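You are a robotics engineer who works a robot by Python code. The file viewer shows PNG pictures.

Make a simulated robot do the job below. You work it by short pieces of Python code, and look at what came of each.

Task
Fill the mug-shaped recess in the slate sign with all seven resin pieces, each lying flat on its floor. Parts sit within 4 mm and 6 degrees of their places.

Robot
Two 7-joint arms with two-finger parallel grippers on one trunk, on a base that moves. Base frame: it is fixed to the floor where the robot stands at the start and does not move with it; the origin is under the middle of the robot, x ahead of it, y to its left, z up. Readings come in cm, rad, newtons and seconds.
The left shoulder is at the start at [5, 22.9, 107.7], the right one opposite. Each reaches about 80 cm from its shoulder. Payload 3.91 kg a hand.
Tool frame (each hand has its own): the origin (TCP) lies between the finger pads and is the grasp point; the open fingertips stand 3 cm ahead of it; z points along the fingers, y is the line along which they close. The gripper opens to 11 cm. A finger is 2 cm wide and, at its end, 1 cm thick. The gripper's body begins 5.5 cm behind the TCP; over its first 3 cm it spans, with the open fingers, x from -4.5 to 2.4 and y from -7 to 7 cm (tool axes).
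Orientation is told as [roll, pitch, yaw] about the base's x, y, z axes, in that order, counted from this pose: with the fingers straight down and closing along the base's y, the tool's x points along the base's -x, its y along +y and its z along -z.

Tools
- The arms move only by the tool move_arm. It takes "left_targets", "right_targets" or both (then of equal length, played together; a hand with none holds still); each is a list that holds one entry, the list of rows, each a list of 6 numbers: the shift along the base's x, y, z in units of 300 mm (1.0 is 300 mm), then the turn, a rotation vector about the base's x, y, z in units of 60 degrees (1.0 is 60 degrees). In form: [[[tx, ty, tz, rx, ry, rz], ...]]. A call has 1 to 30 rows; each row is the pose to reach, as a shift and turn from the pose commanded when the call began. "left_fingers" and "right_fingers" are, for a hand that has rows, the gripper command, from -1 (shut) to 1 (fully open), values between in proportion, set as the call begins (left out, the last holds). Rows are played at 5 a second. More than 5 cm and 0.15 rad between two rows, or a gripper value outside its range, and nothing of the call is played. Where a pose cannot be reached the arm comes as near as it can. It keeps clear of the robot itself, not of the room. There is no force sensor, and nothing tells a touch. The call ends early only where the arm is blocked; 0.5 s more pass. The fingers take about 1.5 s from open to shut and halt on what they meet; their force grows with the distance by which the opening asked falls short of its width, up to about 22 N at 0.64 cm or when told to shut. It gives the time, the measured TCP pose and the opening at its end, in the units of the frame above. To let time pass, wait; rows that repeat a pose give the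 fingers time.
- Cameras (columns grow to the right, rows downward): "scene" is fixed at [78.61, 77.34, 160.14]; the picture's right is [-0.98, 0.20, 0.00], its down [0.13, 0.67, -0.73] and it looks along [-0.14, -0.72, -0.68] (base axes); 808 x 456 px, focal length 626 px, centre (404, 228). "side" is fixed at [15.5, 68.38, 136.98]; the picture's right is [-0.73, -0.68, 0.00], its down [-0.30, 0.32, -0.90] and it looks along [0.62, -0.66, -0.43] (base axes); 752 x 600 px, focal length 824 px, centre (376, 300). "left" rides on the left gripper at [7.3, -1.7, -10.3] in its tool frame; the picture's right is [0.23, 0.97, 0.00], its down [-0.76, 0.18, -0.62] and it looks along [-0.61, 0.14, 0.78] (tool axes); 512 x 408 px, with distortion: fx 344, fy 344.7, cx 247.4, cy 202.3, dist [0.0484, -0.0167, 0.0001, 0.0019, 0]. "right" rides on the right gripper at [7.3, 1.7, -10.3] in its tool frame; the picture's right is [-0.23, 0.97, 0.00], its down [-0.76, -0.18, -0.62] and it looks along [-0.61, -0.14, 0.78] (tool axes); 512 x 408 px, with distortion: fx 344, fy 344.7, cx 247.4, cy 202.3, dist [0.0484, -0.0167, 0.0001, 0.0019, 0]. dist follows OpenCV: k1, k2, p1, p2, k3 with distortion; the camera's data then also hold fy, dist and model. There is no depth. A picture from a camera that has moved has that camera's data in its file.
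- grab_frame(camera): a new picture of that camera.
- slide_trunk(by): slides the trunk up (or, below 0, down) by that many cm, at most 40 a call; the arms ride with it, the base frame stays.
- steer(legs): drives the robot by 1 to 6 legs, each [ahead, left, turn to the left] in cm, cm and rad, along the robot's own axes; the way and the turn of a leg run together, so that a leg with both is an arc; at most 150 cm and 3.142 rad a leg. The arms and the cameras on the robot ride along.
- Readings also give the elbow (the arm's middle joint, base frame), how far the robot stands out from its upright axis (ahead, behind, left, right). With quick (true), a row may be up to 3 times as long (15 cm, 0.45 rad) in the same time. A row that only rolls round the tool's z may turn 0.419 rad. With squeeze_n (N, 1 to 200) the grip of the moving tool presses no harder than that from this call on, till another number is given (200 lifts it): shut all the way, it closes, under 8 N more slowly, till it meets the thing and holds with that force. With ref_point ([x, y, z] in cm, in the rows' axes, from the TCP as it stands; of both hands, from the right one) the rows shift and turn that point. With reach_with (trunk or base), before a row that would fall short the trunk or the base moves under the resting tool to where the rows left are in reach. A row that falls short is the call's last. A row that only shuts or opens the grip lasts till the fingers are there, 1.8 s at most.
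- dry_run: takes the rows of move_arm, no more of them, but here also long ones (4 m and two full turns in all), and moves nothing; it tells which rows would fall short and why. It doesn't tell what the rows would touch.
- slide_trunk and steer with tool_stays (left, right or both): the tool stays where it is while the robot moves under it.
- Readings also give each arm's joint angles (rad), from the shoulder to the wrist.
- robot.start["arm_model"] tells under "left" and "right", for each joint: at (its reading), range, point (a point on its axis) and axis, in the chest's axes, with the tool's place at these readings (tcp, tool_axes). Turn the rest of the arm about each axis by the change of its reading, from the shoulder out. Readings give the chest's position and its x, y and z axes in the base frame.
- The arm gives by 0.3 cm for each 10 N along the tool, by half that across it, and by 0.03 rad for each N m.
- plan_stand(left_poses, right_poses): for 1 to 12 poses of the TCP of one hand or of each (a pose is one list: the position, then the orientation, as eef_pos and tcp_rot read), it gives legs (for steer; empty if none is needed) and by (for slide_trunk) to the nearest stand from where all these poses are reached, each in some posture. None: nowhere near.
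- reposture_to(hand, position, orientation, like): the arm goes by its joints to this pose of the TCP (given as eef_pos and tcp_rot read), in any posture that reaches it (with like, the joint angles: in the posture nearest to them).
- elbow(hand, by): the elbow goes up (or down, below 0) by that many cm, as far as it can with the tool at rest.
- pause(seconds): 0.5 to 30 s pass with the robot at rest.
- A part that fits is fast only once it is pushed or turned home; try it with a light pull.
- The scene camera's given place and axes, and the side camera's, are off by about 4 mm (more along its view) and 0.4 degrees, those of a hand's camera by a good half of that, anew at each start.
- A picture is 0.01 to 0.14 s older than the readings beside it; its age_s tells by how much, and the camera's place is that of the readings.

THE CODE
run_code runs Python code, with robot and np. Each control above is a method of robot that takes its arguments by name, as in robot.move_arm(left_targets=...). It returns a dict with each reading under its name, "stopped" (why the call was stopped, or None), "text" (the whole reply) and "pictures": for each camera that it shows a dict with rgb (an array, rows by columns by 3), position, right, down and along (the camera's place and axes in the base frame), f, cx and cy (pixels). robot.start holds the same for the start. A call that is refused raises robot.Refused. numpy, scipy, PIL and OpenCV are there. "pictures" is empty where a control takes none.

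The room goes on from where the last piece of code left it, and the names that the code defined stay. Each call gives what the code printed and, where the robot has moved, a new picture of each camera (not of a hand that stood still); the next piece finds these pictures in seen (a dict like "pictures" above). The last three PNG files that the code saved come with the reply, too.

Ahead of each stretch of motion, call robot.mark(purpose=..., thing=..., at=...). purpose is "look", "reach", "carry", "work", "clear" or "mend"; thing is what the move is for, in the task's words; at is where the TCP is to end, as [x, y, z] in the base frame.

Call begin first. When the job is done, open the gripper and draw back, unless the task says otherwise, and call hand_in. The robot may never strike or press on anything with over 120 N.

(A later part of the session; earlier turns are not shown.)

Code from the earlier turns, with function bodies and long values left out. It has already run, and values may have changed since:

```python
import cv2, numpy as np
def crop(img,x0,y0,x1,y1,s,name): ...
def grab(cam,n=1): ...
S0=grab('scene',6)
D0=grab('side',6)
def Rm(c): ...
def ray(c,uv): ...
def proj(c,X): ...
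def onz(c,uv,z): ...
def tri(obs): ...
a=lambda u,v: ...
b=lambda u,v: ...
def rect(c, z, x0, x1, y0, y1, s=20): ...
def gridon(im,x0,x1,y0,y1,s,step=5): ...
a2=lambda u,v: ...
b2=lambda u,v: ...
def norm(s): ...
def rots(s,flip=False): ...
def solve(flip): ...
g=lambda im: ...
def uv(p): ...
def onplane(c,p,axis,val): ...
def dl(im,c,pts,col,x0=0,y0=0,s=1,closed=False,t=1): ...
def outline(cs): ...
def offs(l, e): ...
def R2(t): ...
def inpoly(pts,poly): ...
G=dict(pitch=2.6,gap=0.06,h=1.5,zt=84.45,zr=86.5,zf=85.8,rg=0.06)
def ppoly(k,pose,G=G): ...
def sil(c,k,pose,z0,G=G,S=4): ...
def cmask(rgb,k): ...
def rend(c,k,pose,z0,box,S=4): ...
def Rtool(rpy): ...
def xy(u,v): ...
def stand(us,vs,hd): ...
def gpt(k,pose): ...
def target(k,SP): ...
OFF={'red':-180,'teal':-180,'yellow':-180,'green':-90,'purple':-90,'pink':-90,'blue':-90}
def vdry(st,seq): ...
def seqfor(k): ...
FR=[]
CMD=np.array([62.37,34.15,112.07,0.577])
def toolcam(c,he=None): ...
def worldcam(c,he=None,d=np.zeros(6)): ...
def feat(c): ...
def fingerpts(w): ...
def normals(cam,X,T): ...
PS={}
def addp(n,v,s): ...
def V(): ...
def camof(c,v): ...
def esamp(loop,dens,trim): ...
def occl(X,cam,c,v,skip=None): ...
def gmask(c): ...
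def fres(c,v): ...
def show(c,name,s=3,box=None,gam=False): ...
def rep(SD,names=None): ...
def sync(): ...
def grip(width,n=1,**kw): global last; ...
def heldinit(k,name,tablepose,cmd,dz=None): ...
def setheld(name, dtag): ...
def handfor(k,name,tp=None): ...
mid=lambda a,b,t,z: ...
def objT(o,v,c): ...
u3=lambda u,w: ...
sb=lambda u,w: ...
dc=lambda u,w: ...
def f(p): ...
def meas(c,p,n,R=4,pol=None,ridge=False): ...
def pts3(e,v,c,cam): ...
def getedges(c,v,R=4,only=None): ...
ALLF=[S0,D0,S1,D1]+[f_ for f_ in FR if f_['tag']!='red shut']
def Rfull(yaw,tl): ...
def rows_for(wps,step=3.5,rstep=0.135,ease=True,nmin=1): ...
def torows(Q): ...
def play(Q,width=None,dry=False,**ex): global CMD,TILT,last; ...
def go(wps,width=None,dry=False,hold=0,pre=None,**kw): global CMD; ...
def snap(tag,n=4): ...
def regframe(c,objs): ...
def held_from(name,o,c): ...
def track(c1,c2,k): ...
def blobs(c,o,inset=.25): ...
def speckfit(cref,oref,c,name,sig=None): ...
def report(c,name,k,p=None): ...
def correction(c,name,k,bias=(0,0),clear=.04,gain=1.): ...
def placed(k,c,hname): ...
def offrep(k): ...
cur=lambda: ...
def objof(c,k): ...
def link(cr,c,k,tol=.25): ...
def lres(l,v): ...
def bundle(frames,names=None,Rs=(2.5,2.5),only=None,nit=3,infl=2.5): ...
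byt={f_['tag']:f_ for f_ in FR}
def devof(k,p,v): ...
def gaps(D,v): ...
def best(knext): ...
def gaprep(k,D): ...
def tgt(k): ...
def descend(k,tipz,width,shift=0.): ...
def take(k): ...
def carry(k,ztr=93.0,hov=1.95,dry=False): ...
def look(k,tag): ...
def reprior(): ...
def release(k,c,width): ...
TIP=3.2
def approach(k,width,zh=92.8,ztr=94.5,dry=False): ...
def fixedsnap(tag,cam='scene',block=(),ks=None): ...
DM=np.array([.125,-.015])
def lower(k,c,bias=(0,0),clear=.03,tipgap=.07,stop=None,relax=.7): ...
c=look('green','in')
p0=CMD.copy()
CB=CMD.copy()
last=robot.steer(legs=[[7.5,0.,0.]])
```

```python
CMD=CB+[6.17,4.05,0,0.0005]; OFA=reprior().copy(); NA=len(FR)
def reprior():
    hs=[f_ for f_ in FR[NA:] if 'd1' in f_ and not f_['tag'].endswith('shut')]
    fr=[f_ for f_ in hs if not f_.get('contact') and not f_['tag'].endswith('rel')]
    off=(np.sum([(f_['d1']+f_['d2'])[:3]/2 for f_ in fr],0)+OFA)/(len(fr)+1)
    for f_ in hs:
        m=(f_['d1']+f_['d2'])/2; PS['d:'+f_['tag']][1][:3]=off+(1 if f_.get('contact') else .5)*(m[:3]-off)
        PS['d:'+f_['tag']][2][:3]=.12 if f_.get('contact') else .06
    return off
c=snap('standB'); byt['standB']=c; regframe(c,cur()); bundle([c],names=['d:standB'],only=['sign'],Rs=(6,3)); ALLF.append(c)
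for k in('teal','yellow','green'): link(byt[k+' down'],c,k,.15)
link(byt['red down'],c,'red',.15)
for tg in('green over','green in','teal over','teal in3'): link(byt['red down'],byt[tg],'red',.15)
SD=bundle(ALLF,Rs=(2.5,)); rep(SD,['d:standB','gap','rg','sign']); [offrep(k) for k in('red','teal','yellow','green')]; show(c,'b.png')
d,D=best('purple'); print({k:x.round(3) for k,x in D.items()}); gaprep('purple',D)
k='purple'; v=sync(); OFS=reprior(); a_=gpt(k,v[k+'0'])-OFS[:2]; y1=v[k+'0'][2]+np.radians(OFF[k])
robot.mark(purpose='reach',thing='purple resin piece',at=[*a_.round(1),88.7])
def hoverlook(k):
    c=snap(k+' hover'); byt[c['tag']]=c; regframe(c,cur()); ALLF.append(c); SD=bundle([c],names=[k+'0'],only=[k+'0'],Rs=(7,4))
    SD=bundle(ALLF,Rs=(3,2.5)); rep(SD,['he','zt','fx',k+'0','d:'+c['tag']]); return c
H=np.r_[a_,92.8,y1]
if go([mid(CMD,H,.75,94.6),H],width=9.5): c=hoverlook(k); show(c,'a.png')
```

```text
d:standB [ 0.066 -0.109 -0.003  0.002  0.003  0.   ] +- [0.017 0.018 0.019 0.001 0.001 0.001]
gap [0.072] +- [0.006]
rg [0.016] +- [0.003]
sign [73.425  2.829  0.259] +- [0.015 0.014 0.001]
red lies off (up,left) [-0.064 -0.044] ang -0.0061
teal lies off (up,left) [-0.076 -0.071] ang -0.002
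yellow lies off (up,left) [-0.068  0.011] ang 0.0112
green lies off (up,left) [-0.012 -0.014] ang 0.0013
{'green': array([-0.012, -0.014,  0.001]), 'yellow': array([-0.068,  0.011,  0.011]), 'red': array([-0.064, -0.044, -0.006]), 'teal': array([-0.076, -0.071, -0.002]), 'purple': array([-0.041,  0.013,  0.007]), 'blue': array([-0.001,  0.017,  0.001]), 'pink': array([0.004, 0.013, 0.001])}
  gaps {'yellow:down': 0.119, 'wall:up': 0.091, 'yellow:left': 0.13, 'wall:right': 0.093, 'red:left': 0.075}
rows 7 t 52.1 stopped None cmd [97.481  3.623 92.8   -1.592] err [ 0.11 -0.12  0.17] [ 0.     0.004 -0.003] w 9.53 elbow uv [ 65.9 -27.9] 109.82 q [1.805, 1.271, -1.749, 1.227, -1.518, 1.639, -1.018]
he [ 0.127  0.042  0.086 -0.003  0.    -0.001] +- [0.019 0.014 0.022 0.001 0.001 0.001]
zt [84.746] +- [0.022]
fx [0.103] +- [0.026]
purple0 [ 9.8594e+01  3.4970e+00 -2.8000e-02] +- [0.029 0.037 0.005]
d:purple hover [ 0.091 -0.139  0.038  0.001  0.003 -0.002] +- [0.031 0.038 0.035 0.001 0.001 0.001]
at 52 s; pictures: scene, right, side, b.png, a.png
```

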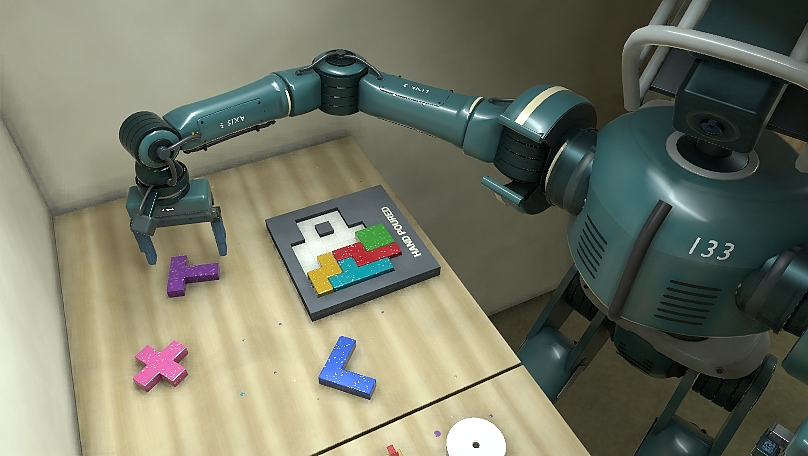

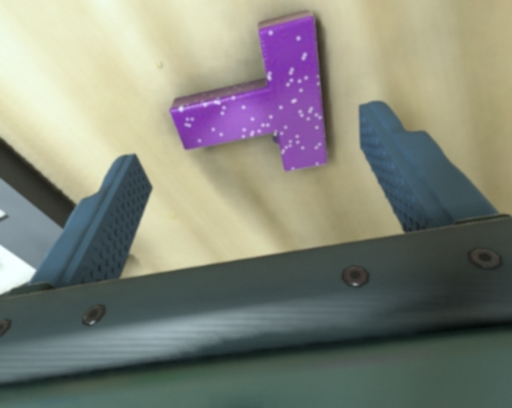

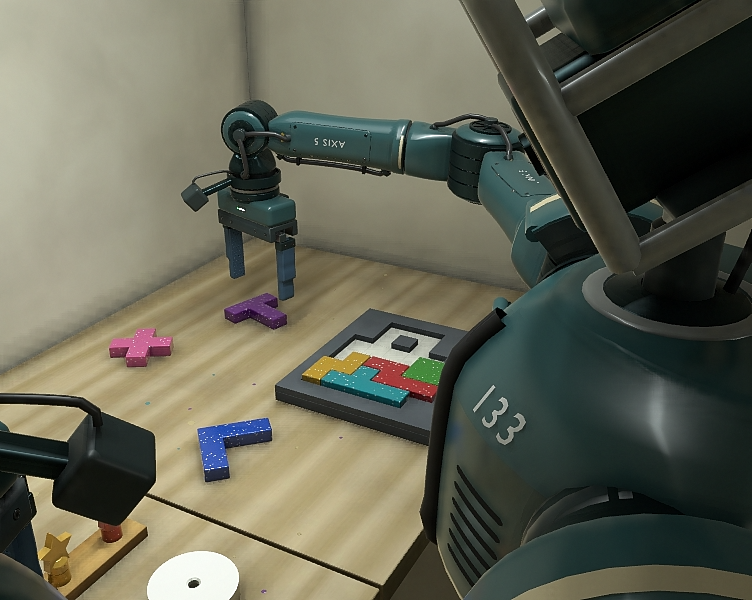

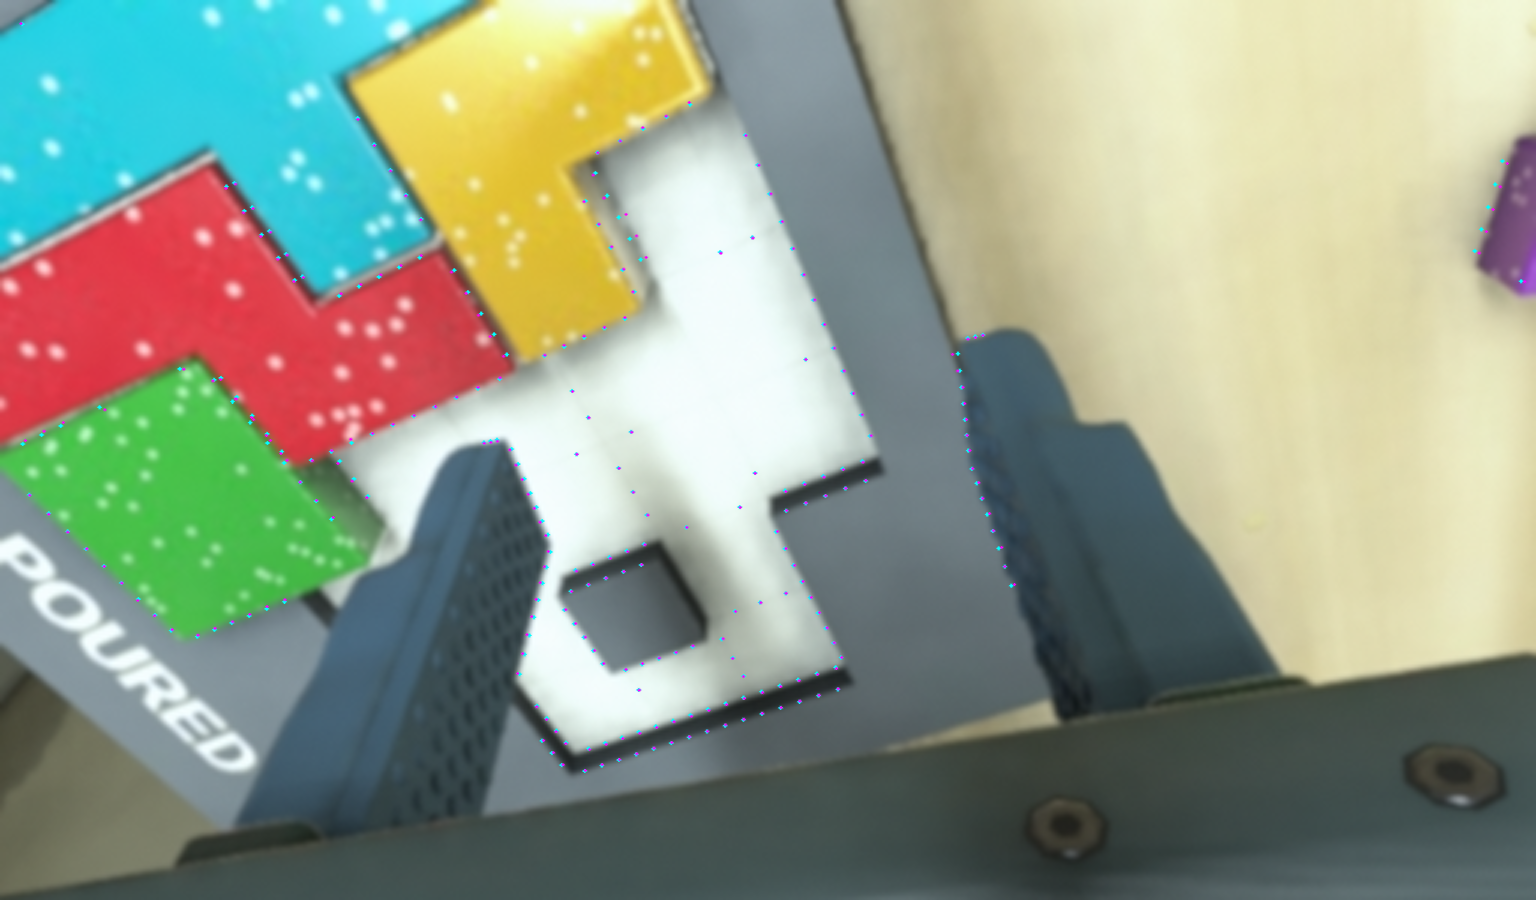

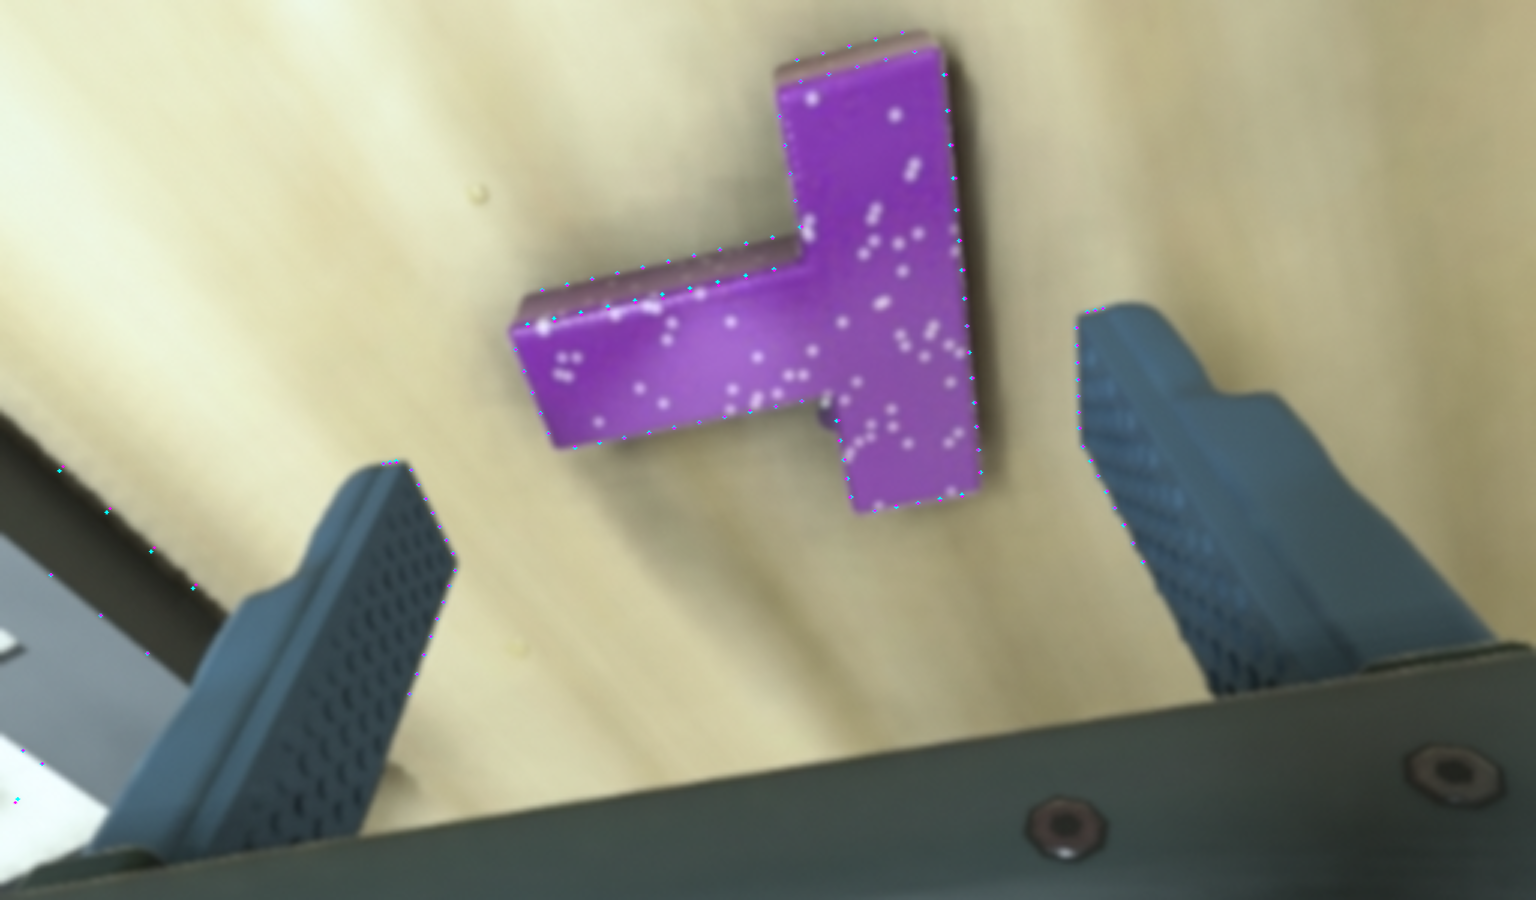

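```python
k='purple'; c=descend(k,.97,None,shift=-.12)
v=V(); e=R2(-CMD[3])@(gpt(k,v[k+'0'])-CMD[:2]-v['d:'+k+' down'][:2])
if np.abs(e).max()<.4:
    c1=take(k)
    if 7.45<last['right_grip_width']<7.8:
        carry(k,ztr=93.2); c=look(k,'over')
show(c,'a.png')
```

```text
rows 4 t 53.3 stopped None cmd [97.457  3.442 88.686 -1.599] err [ 0.06 -0.1   0.16] [ 0.001  0.002 -0.001] w 9.53 elbow uv [ 65.9 -28. ] 109.1 q [1.787, 1.278, -1.852, 1.243, -1.485, 1.522, -1.011]
zt [84.748] +- [0.022]
purple0 [ 9.8592e+01  3.5010e+00 -2.6000e-02] +- [0.026 0.032 0.003]
d:purple down [ 0.083 -0.1    0.048  0.001  0.001 -0.002] +- [0.026 0.031 0.023 0.001 0.001 0.001]
grasp point in hand [-0.19  0.01] tips over table 0.986 ang 0.0037
grip t 54.4 None w 7.63 err [ 0.07 -0.11  0.13]
held [-1.860e-01  1.032e+00  1.575e+00 -3.958e+00  2.000e-03 -1.000e-03] change on closing [-0.    -0.021  0.     0.027  0.001  0.   ]
rows 8 t 56.6 stopped None cmd [77.122  3.755 92.003 -1.308] err [ 0.02 -0.08  0.09] [ 0.002 -0.001 -0.002] w 7.63 elbow uv [ 51.8 -34.4] 105.85 q [1.874, 1.789, -1.696, 2.178, -1.525, 1.747, -0.855]
shift in hand px [-0.01 -0.03] 48
zt [84.74] +- [0.02]
purpleH [-1.830e-01  1.033e+00  1.574e+00 -3.970e+00  3.000e-03 -1.000e-03] +- [0.02  0.01  0.003 0.021 0.002 0.002]
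d:purple over [ 0.075 -0.102  0.048  0.002 -0.    -0.003] +- [0.021 0.022 0.027 0.001 0.001 0.001]
purple off (up,left) [-0.046  0.018] ang 0.0032 bottom over floor 1.93 1.96
aim [-0.04   0.013  0.007]
  gaps {'yellow:down': 0.118, 'wall:up': 0.11, 'yellow:left': 0.113, 'wall:right': 0.095, 'red:left': 0.058}
green lies off (up,left) [-0.012  0.008] ang 0.0045
yellow lies off (up,left) [-0.068  0.009] ang 0.0105
red lies off (up,left) [-0.067 -0.043] ang -0.0061
teal lies off (up,left) [-0.09  -0.073] ang -0.0022
at 57 s; pictures: scene, right, side, a.png
```

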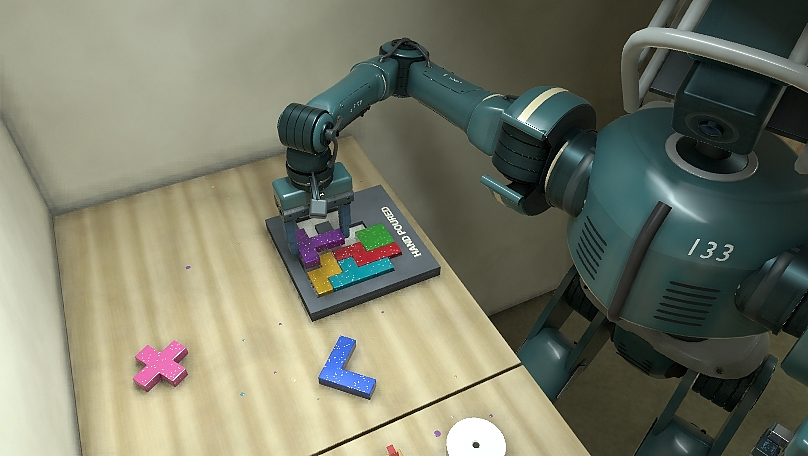

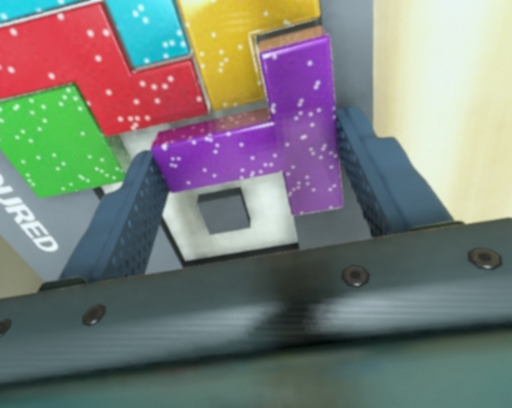

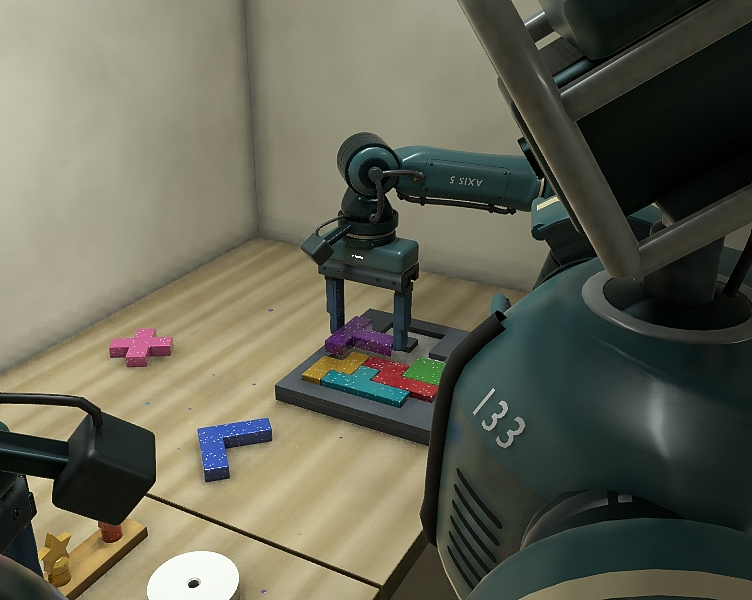

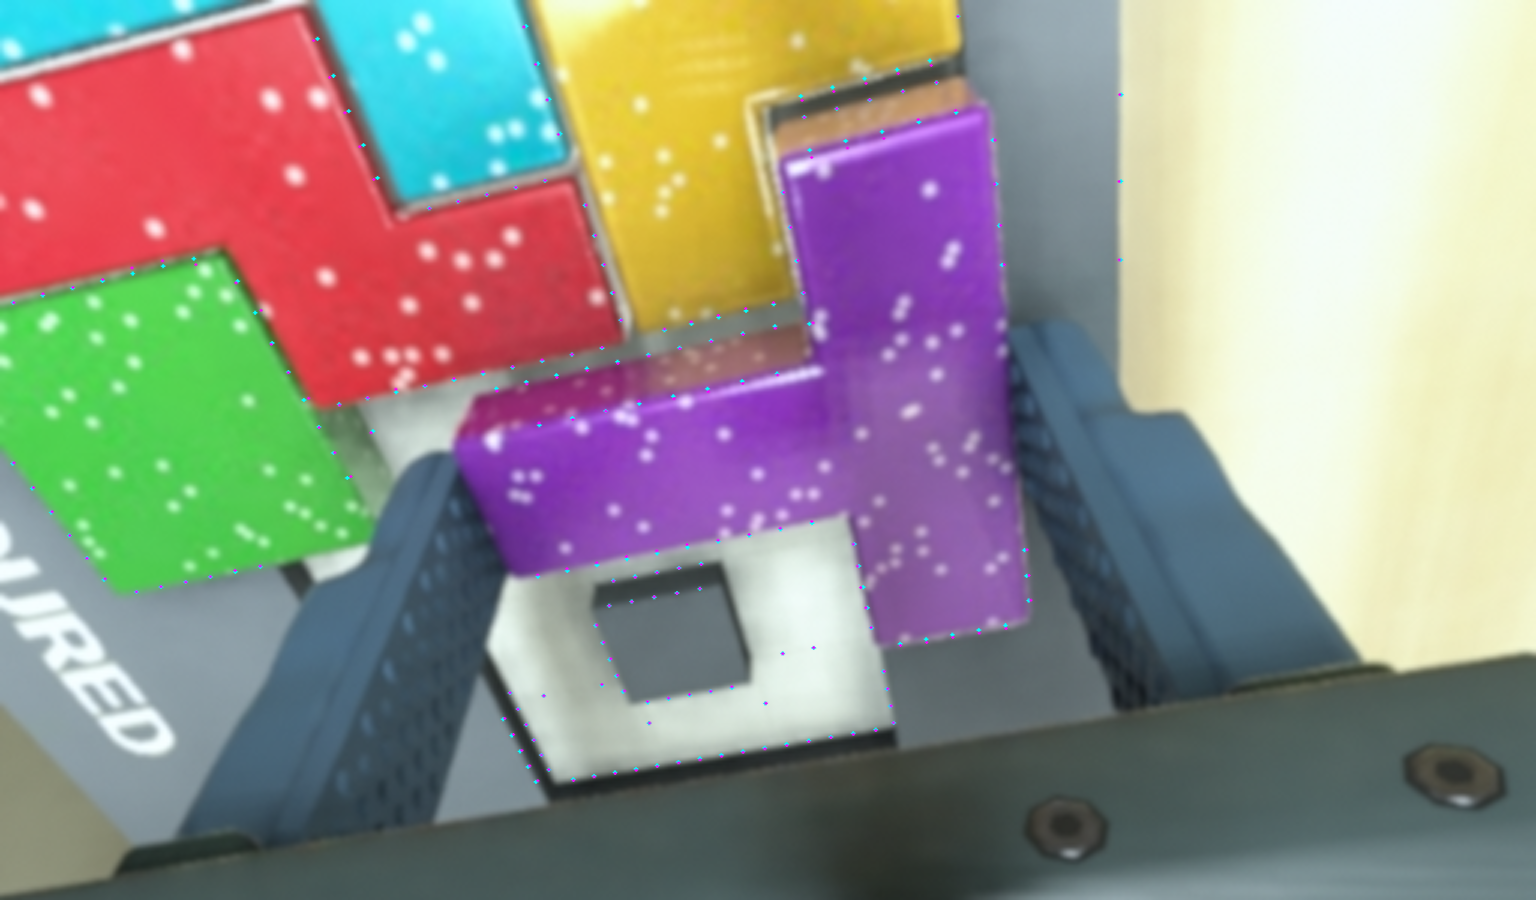

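```python
lower('purple',c,stop=.98,relax=0,bias=(0,-.02)); c=look('purple','mid')
```

```text
purple off (up,left) [-0.046  0.018] ang 0.0032 bottom over floor 1.93 1.96
move [ 0.014 -0.026 -0.946  0.004]
rows 3 t 57.6 stopped None cmd [77.137  3.728 91.057 -1.305] err [ 0.07 -0.1   0.11] [-0.     0.001  0.002] w 7.63 elbow uv [ 51.9 -34.4] 105.77 q [1.855, 1.794, -1.716, 2.18, -1.545, 1.714, -0.869]
shift in hand px [-0.02 -0.05] 48
zt [84.741] +- [0.02]
purpleH [-1.770e-01  1.032e+00  1.573e+00 -3.969e+00  3.000e-03 -0.000e+00] +- [0.019 0.009 0.002 0.02  0.001 0.002]
d:purple mid [ 0.097 -0.11   0.     0.001  0.001  0.   ] +- [0.02  0.024 0.027 0.001 0.001 0.001]
purple off (up,left) [-0.022 -0.025] ang 0.0088 bottom over floor 0.93 0.96
aim [-0.039  0.013  0.007]
  gaps {'yellow:down': 0.136, 'wall:up': 0.063, 'yellow:left': 0.167, 'wall:right': 0.053, 'red:left': 0.115}
green lies off (up,left) [-0.011  0.016] ang 0.006
yellow lies off (up,left) [-0.068  0.008] ang 0.0099
red lies off (up,left) [-0.066 -0.043] ang -0.0057
teal lies off (up,left) [-0.094 -0.074] ang -0.0023
at 58 s; pictures: scene, right, side
```

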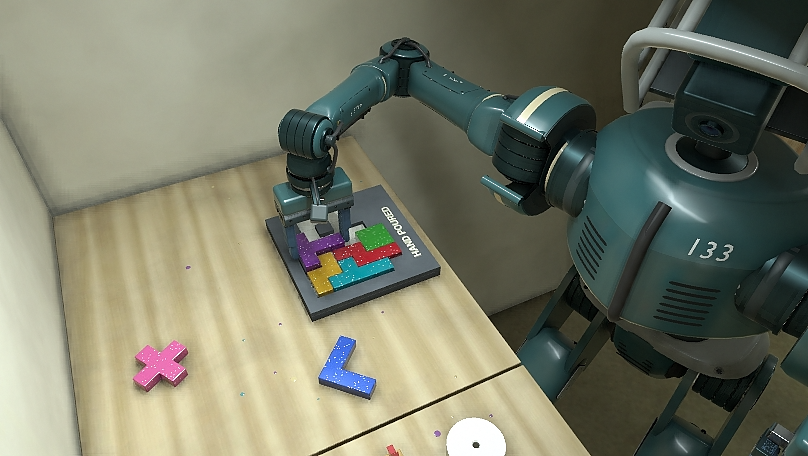

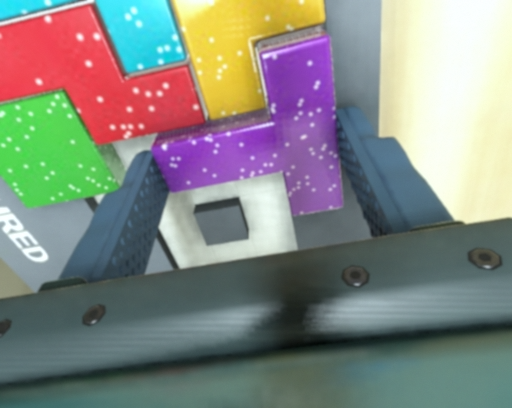

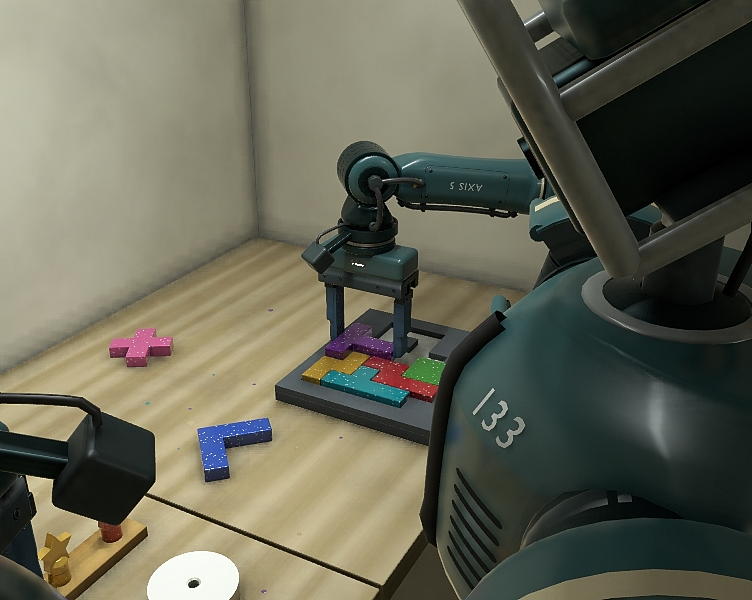

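```python
lower('purple',c,relax=0,bias=(0,.005)); c=look('purple','in'); print('tip over rim',round(CMD[2]+V()['d:purple in'][2]-TIP-G['zr'],3))
```

```text
purple off (up,left) [-0.022 -0.025] ang 0.0088 bottom over floor 0.93 0.96
move [-0.029  0.039 -0.854 -0.002]
rows 3 t 58.4 stopped None cmd [77.108  3.767 90.203 -1.307] err [ 0.05 -0.05  0.09] [0.002 0.001 0.003] w 7.63 elbow uv [ 51.6 -34.1] 105.8 q [1.838, 1.798, -1.73, 2.185, -1.559, 1.688, -0.867]
shift in hand px [-0.02 -0.04] 48
zt [84.741] +- [0.02]
purpleH [-1.660e-01  1.030e+00  1.571e+00 -3.972e+00  3.000e-03  0.000e+00] +- [0.019 0.009 0.002 0.02  0.001 0.001]
d:purple in [ 0.043 -0.107  0.011  0.001  0.     0.001] +- [0.019 0.022 0.024 0.001 0.001 0.001]
purple off (up,left) [-0.093  0.023] ang 0.0064 bottom over floor 0.08 0.12
aim [-0.039  0.013  0.007]
  gaps {'yellow:down': 0.068, 'wall:up': 0.143, 'yellow:left': 0.113, 'wall:right': 0.099, 'red:left': 0.061}
green lies off (up,left) [-0.012  0.02 ] ang 0.0069
yellow lies off (up,left) [-0.069  0.008] ang 0.0095
red lies off (up,left) [-0.066 -0.044] ang -0.0051
teal lies off (up,left) [-0.094 -0.074] ang -0.0024
tip over rim 0.081
at 58 s; pictures: scene, right, side
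```

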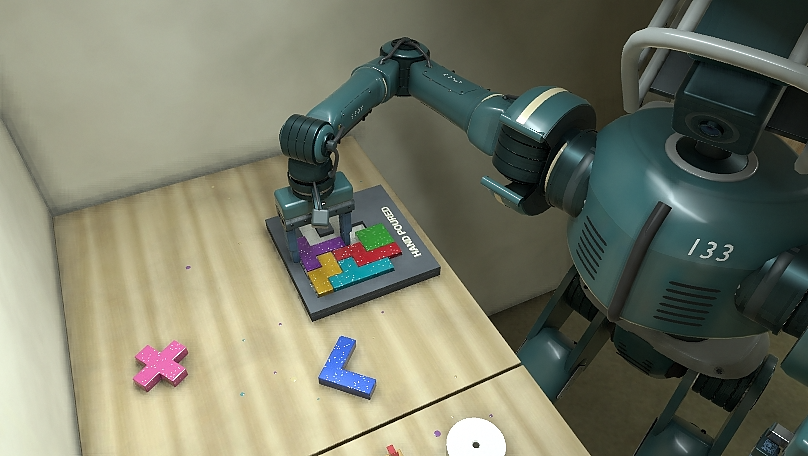

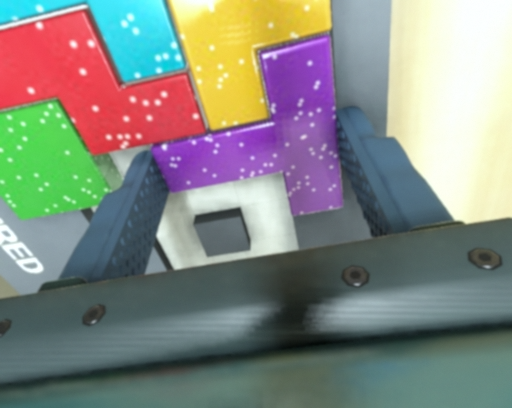

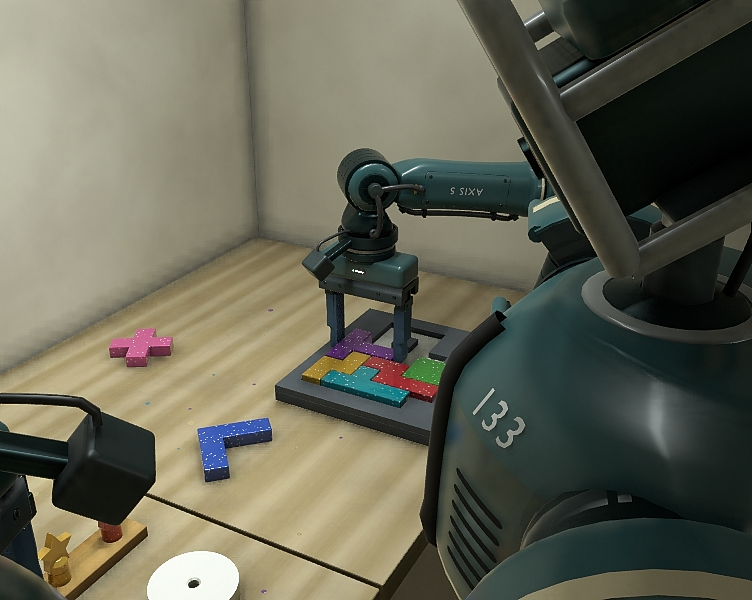

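```python
dxy=R2(v['sign'][2])@[.11,.0]
play([[*(CMD[:2]+dxy),CMD[2]-.02,CMD[3]-.003,0,0]]*2); c=look('purple','in2'); print('tip over rim',round(CMD[2]+V()['d:purple in2'][2]-TIP-G['zr'],3))
```

```text
rows 2 t 58.9 stopped None cmd [77.214  3.795 90.183 -1.31 ] err [-0.03 -0.24  0.02] [ 0.002  0.001 -0.001] w 7.63 elbow uv [ 51.7 -34.2] 105.87 q [1.838, 1.796, -1.73, 2.182, -1.56, 1.686, -0.862]
shift in hand px [-0.01 -0.04] 48
zt [84.741] +- [0.02]
purpleH [-1.610e-01  1.030e+00  1.570e+00 -3.974e+00  3.000e-03  0.000e+00] +- [0.018 0.009 0.002 0.02  0.001 0.001]
d:purple in2 [ 0.039 -0.163  0.005  0.001  0.001 -0.002] +- [0.019 0.021 0.025 0.001 0.001 0.001]
purple off (up,left) [-0.    -0.042] ang -0.0011 bottom over floor 0.06 0.09
aim [-0.039  0.013  0.007]
  gaps {'yellow:down': 0.175, 'wall:up': 0.069, 'yellow:left': 0.162, 'wall:right': 0.028, 'red:left': 0.109}
green lies off (up,left) [-0.013  0.02 ] ang 0.0076
yellow lies off (up,left) [-0.07   0.008] ang 0.0085
red lies off (up,left) [-0.066 -0.044] ang -0.0045
teal lies off (up,left) [-0.096 -0.073] ang -0.0025
tip over rim 0.054
at 59 s; pictures: scene, side
```

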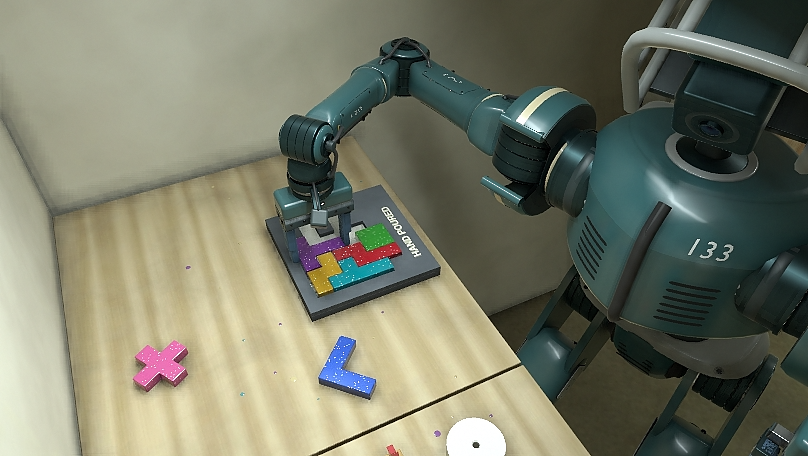

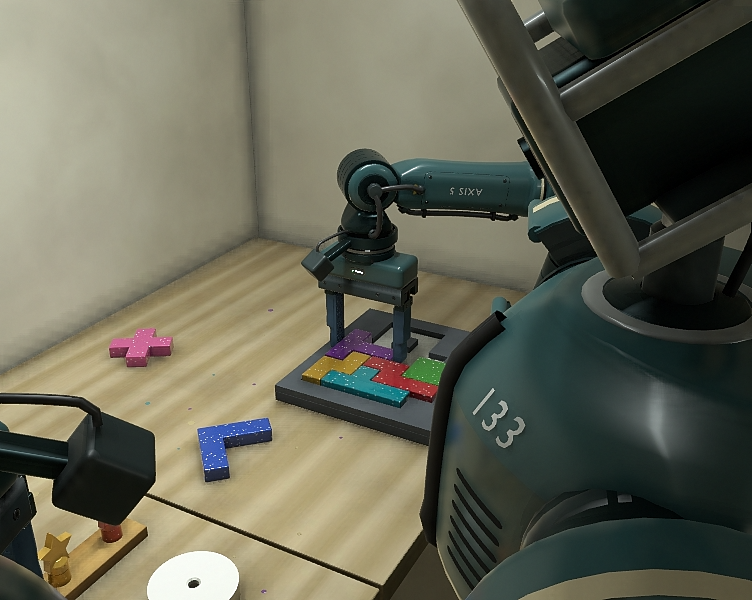

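```python
c2=release('purple',c,8.8)
v=V()
for cc,p in((S0,(53,215)),(S0,(80,455)),(S0,(66,330)),(D0,(259,238)),(D0,(0,372))): print(uv(onz(camof(cc,v),p,v['zt'])).round(1))
print('pink',uv(v['pink0'][None]).round(1))
c=approach('pink',9.5); show(c,'a.png')
```

```text
grip t 59.5 None w 8.82 err [-0.03 -0.23  0.03]
shift px [-0.76 -1.14]
purple lies off (up,left) [-0.033 -0.024] ang -0.0017
green lies off (up,left) [-0.014  0.023] ang 0.008
yellow lies off (up,left) [-0.07   0.007] ang 0.0083
red lies off (up,left) [-0.066 -0.044] ang -0.0044
teal lies off (up,left) [-0.097 -0.072] ang -0.0027
purple off (up,left) [-0.003 -0.039] ang -0.0016 bottom over floor 0.06 0.09
[('purple in2', 39, np.float64(0.18)), ('purple down', 40, np.float64(0.17))]
[[114.5 -47.9]]
[[115.1   2.2]]
[[114.8 -19.6]]
[[113.7 -47.2]]
[[115.3   5.7]]
pink [[103.3  -6.4]]
rows 11 t 62.2 stopped None cmd [101.346  20.66   92.8    -0.754] err [ 0.01 -0.04  0.16] [-0.002  0.004  0.001] w 9.52 elbow uv [ 75. -16.] 110.86 q [1.709, 0.787, -1.716, 0.873, -1.466, 1.602, -1.731]
he [ 0.121  0.04   0.093 -0.003  0.    -0.001] +- [0.017 0.013 0.02  0.001 0.001 0.001]
zt [84.739] +- [0.019]
fx [0.102] +- [0.024]
pink0 [101.42   20.546   0.817] +- [0.043 0.043 0.005]
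d:pink hover [ 0.047 -0.096  0.074 -0.002  0.003 -0.001] +- [0.043 0.043 0.045 0.001 0.001 0.001]
at 62 s; pictures: scene, right, side, a.png
```

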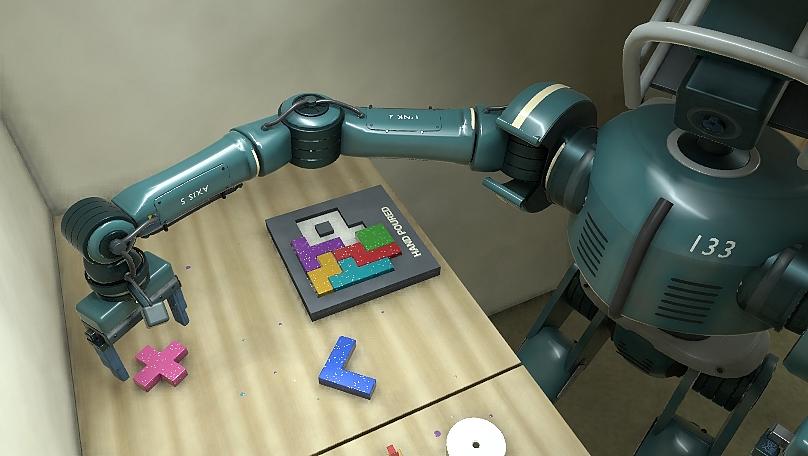

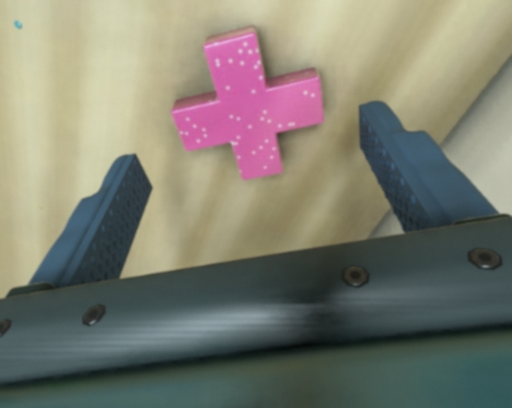

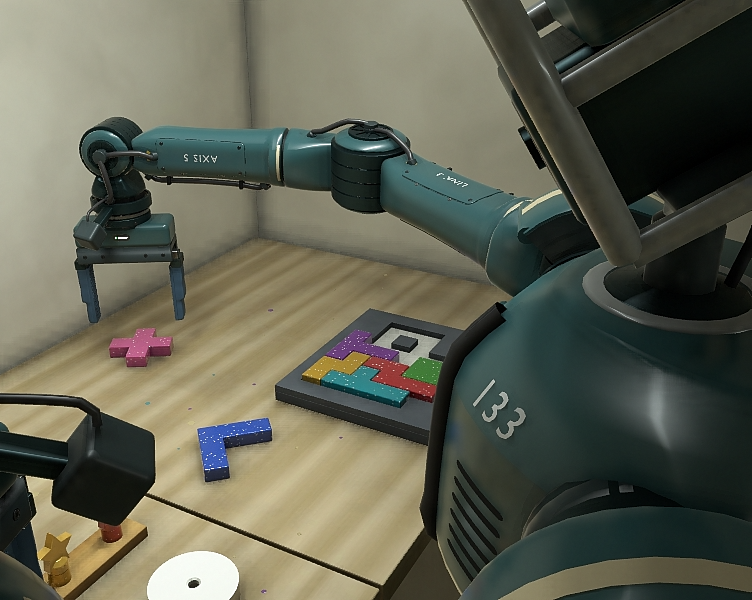

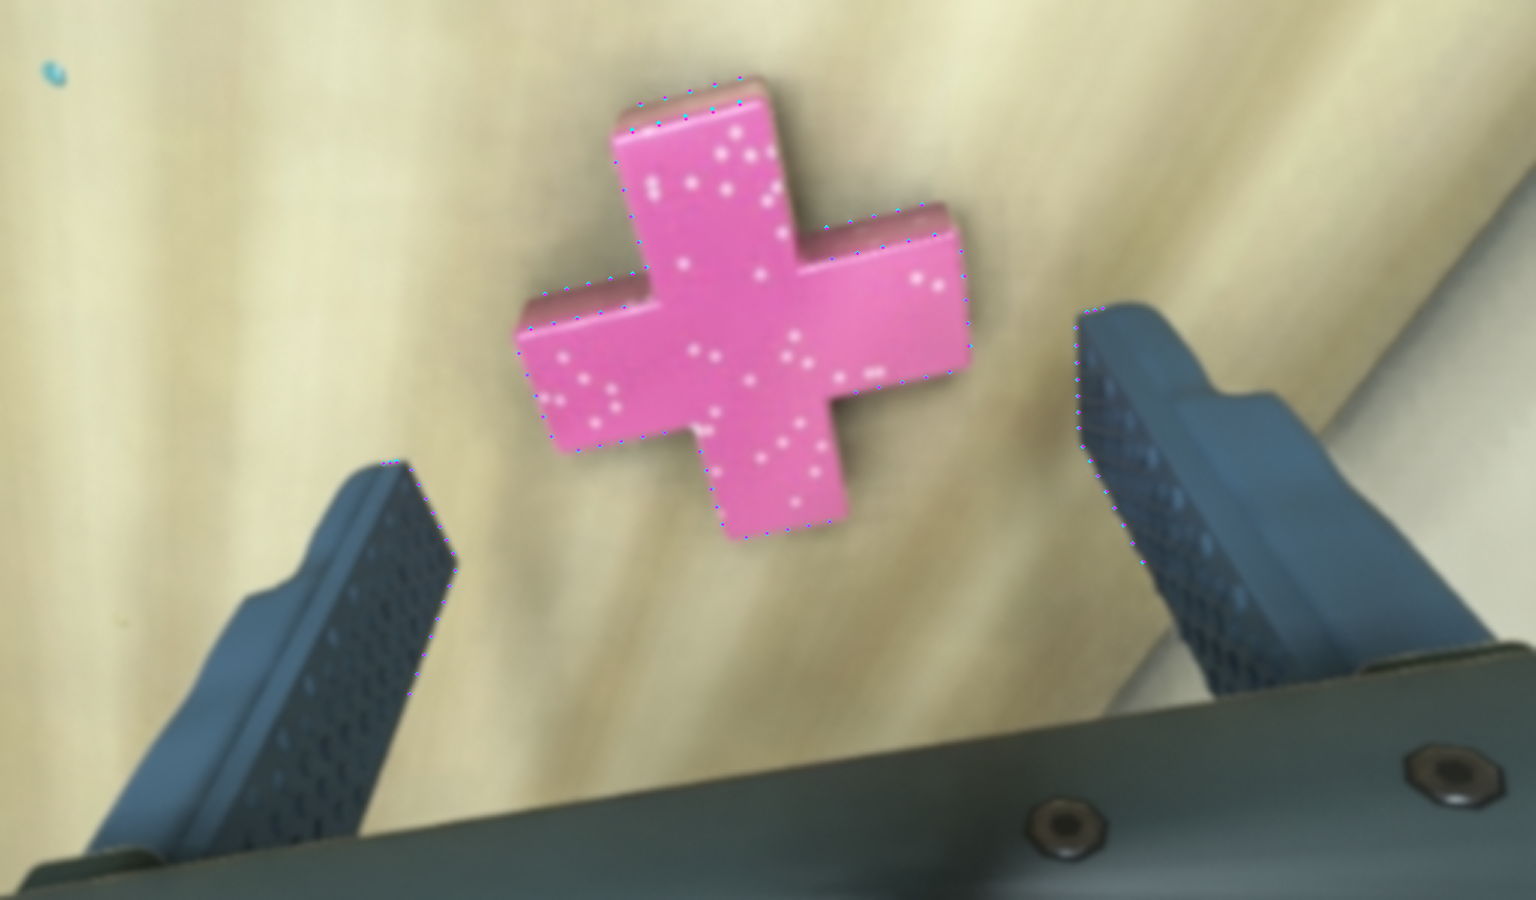

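```python
k='pink'; v=V(); b_=gpt(k,target(k,v['sign'])); a_=gpt(k,v[k+'0'])
Q=[[*a_,88.7,CMD[3],0,0],[*a_,93,CMD[3],0,0],[*b_,93.2,-1.31,0,0],[*b_,90.1,-1.31,0,0]]
t=robot.dry_run(right_targets=[torows(np.array(Q))])['text']; print(t)
if 'every row' in t:
    c=descend(k,.95,None,shift=-.12)
    v=V(); e=R2(-CMD[3])@(gpt(k,v[k+'0'])-CMD[:2]-v['d:'+k+' down'][:2])
    if np.abs(e).max()<.4:
        c1=take(k)
        if 7.45<last['right_grip_width']<7.8:
            carry(k,ztr=93.2); c=look(k,'over')
    show(c,'a.png')
```

```text
every row is in reach
rows 4 t 63.4 stopped None cmd [101.534  20.491  88.659  -0.753] err [-0.01 -0.08  0.08] [-0.001  0.002  0.   ] w 9.52 elbow uv [ 75.1 -16.2] 109.04 q [1.63, 0.792, -1.717, 0.873, -1.473, 1.522, -1.733]
zt [84.738] +- [0.019]
pink0 [101.429  20.521   0.818] +- [0.036 0.036 0.003]
d:pink down [ 0.041 -0.101 -0.004 -0.001  0.001 -0.002] +- [0.035 0.034 0.027 0.001 0.001 0.001]
grasp point in hand [-0.2 -0. ] tips over table 0.916 ang 0.0026
grip t 64.5 None w 7.62 err [-0.01 -0.09  0.08]
held [-2.100e-01 -2.000e-02  1.572e+00 -3.912e+00  2.000e-03  0.000e+00] change on closing [-0.013 -0.022 -0.002  0.004  0.     0.   ]
rows 13 t 67.6 stopped None cmd [ 7.2848e+01 -8.9000e-02  9.1972e+01 -1.3130e+00] err [ 0.1  -0.31  0.06] [0.004 0.009 0.005] w 7.62 elbow uv [ 45.3 -34.6] 104.75 q [1.857, 2.002, -1.656, 2.295, -1.536, 1.782, -0.953]
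shift in hand px [-0.01 -0.03] 46
zt [84.735] +- [0.018]
pinkH [-2.080e-01 -1.900e-02  1.572e+00 -3.911e+00  2.000e-03  0.000e+00] +- [0.019 0.011 0.003 0.021 0.002 0.002]
d:pink over [ 0.135 -0.139  0.064  0.003  0.006  0.003] +- [0.02  0.02  0.02  0.001 0.001 0.001]
pink off (up,left) [ 0.058 -0.014] ang 0.0027 bottom over floor 1.97 2.01
aim [ 0.005  0.017 -0.   ]
  gaps {'wall:right': 0.051, 'purple:left': 0.135, 'purple:up': 0.046, 'red:left': 0.097, 'wall:down': 0.129, 'wall:up': 0.007, 'green:down': 0.187, 'green:left': 0.188}
purple lies off (up,left) [-0.038 -0.013] ang -0.0016
green lies off (up,left) [-0.012  0.023] ang 0.0076
yellow lies off (up,left) [-0.071  0.007] ang 0.008
red lies off (up,left) [-0.065 -0.044] ang -0.0042
teal lies off (up,left) [-0.095 -0.071] ang -0.0027
at 68 s; pictures: scene, right, side, a.png
```

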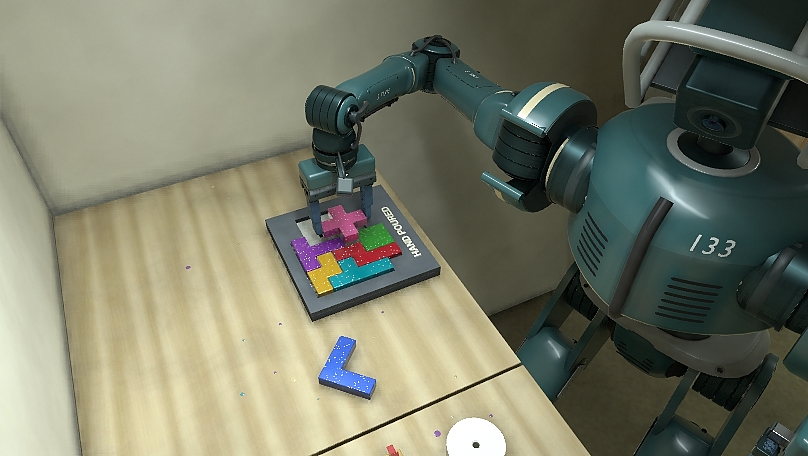

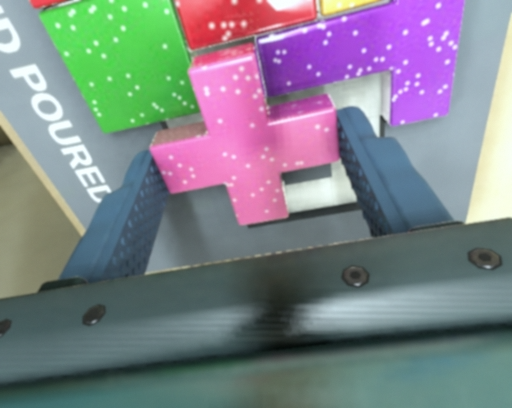

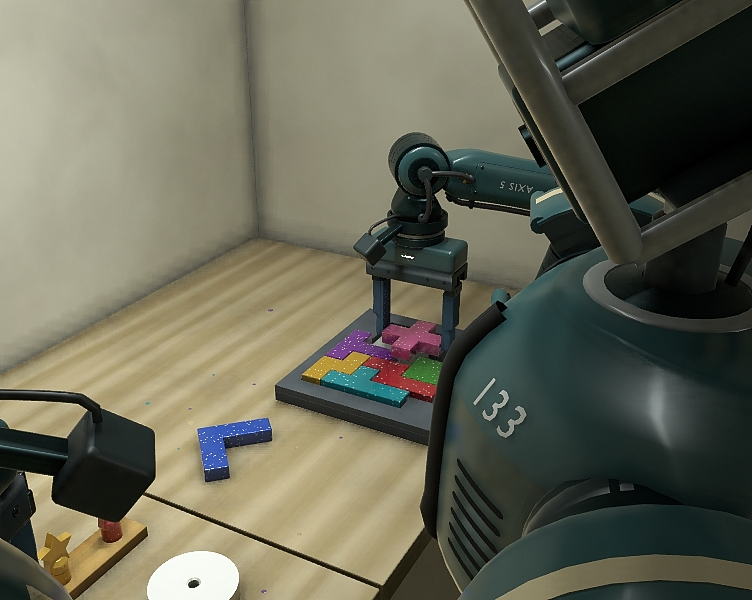

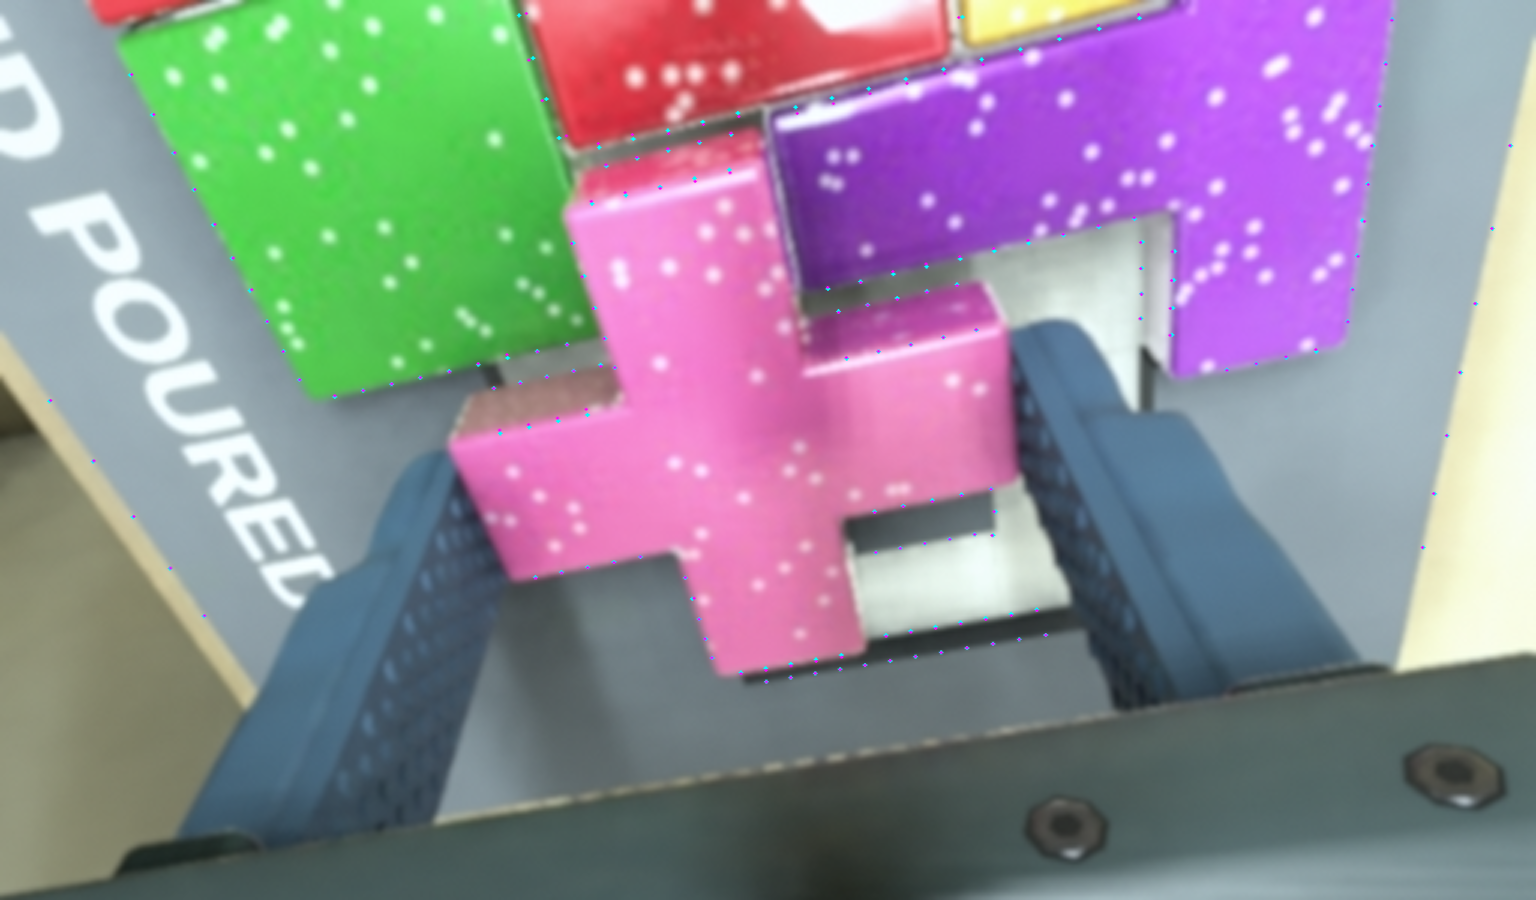

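```python
DM=np.array([.065,-.115])
lower('pink',c,stop=.98,relax=.3,bias=(-.015,-.03)); c=look('pink','mid')
```

```text
pink off (up,left) [ 0.058 -0.014] ang 0.0027 bottom over floor 1.97 2.01
move [-0.045 -0.024 -0.988 -0.002]
rows 3 t 68.6 stopped None cmd [72.802 -0.113 90.984 -1.315] err [ 0.03 -0.08  0.12] [-0.     0.001  0.003] w 7.62 elbow uv [ 45.1 -34.6] 104.71 q [1.84, 2.012, -1.679, 2.307, -1.56, 1.749, -0.948]
shift in hand px [-0.02 -0.02] 46
zt [84.736] +- [0.018]
pinkH [-2.070e-01 -2.000e-02  1.572e+00 -3.911e+00  2.000e-03  0.000e+00] +- [0.018 0.011 0.002 0.021 0.001 0.001]
d:pink mid [ 0.025 -0.081  0.009  0.     0.002  0.001] +- [0.019 0.021 0.019 0.001 0.001 0.001]
pink off (up,left) [-0.068  0.044] ang -0.0012 bottom over floor 0.94 0.95
aim [ 0.005  0.017 -0.   ]
  gaps {'wall:right': 0.114, 'purple:left': 0.093, 'purple:up': 0.167, 'red:left': 0.045, 'wall:down': 0.002, 'wall:up': 0.145, 'green:down': 0.069, 'green:left': 0.117}
purple lies off (up,left) [-0.038 -0.011] ang -0.0012
green lies off (up,left) [-0.013  0.024] ang 0.0071
yellow lies off (up,left) [-0.072  0.006] ang 0.0076
red lies off (up,left) [-0.065 -0.044] ang -0.0042
teal lies off (up,left) [-0.095 -0.071] ang -0.0027
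at 69 s; pictures: scene, right, side
```

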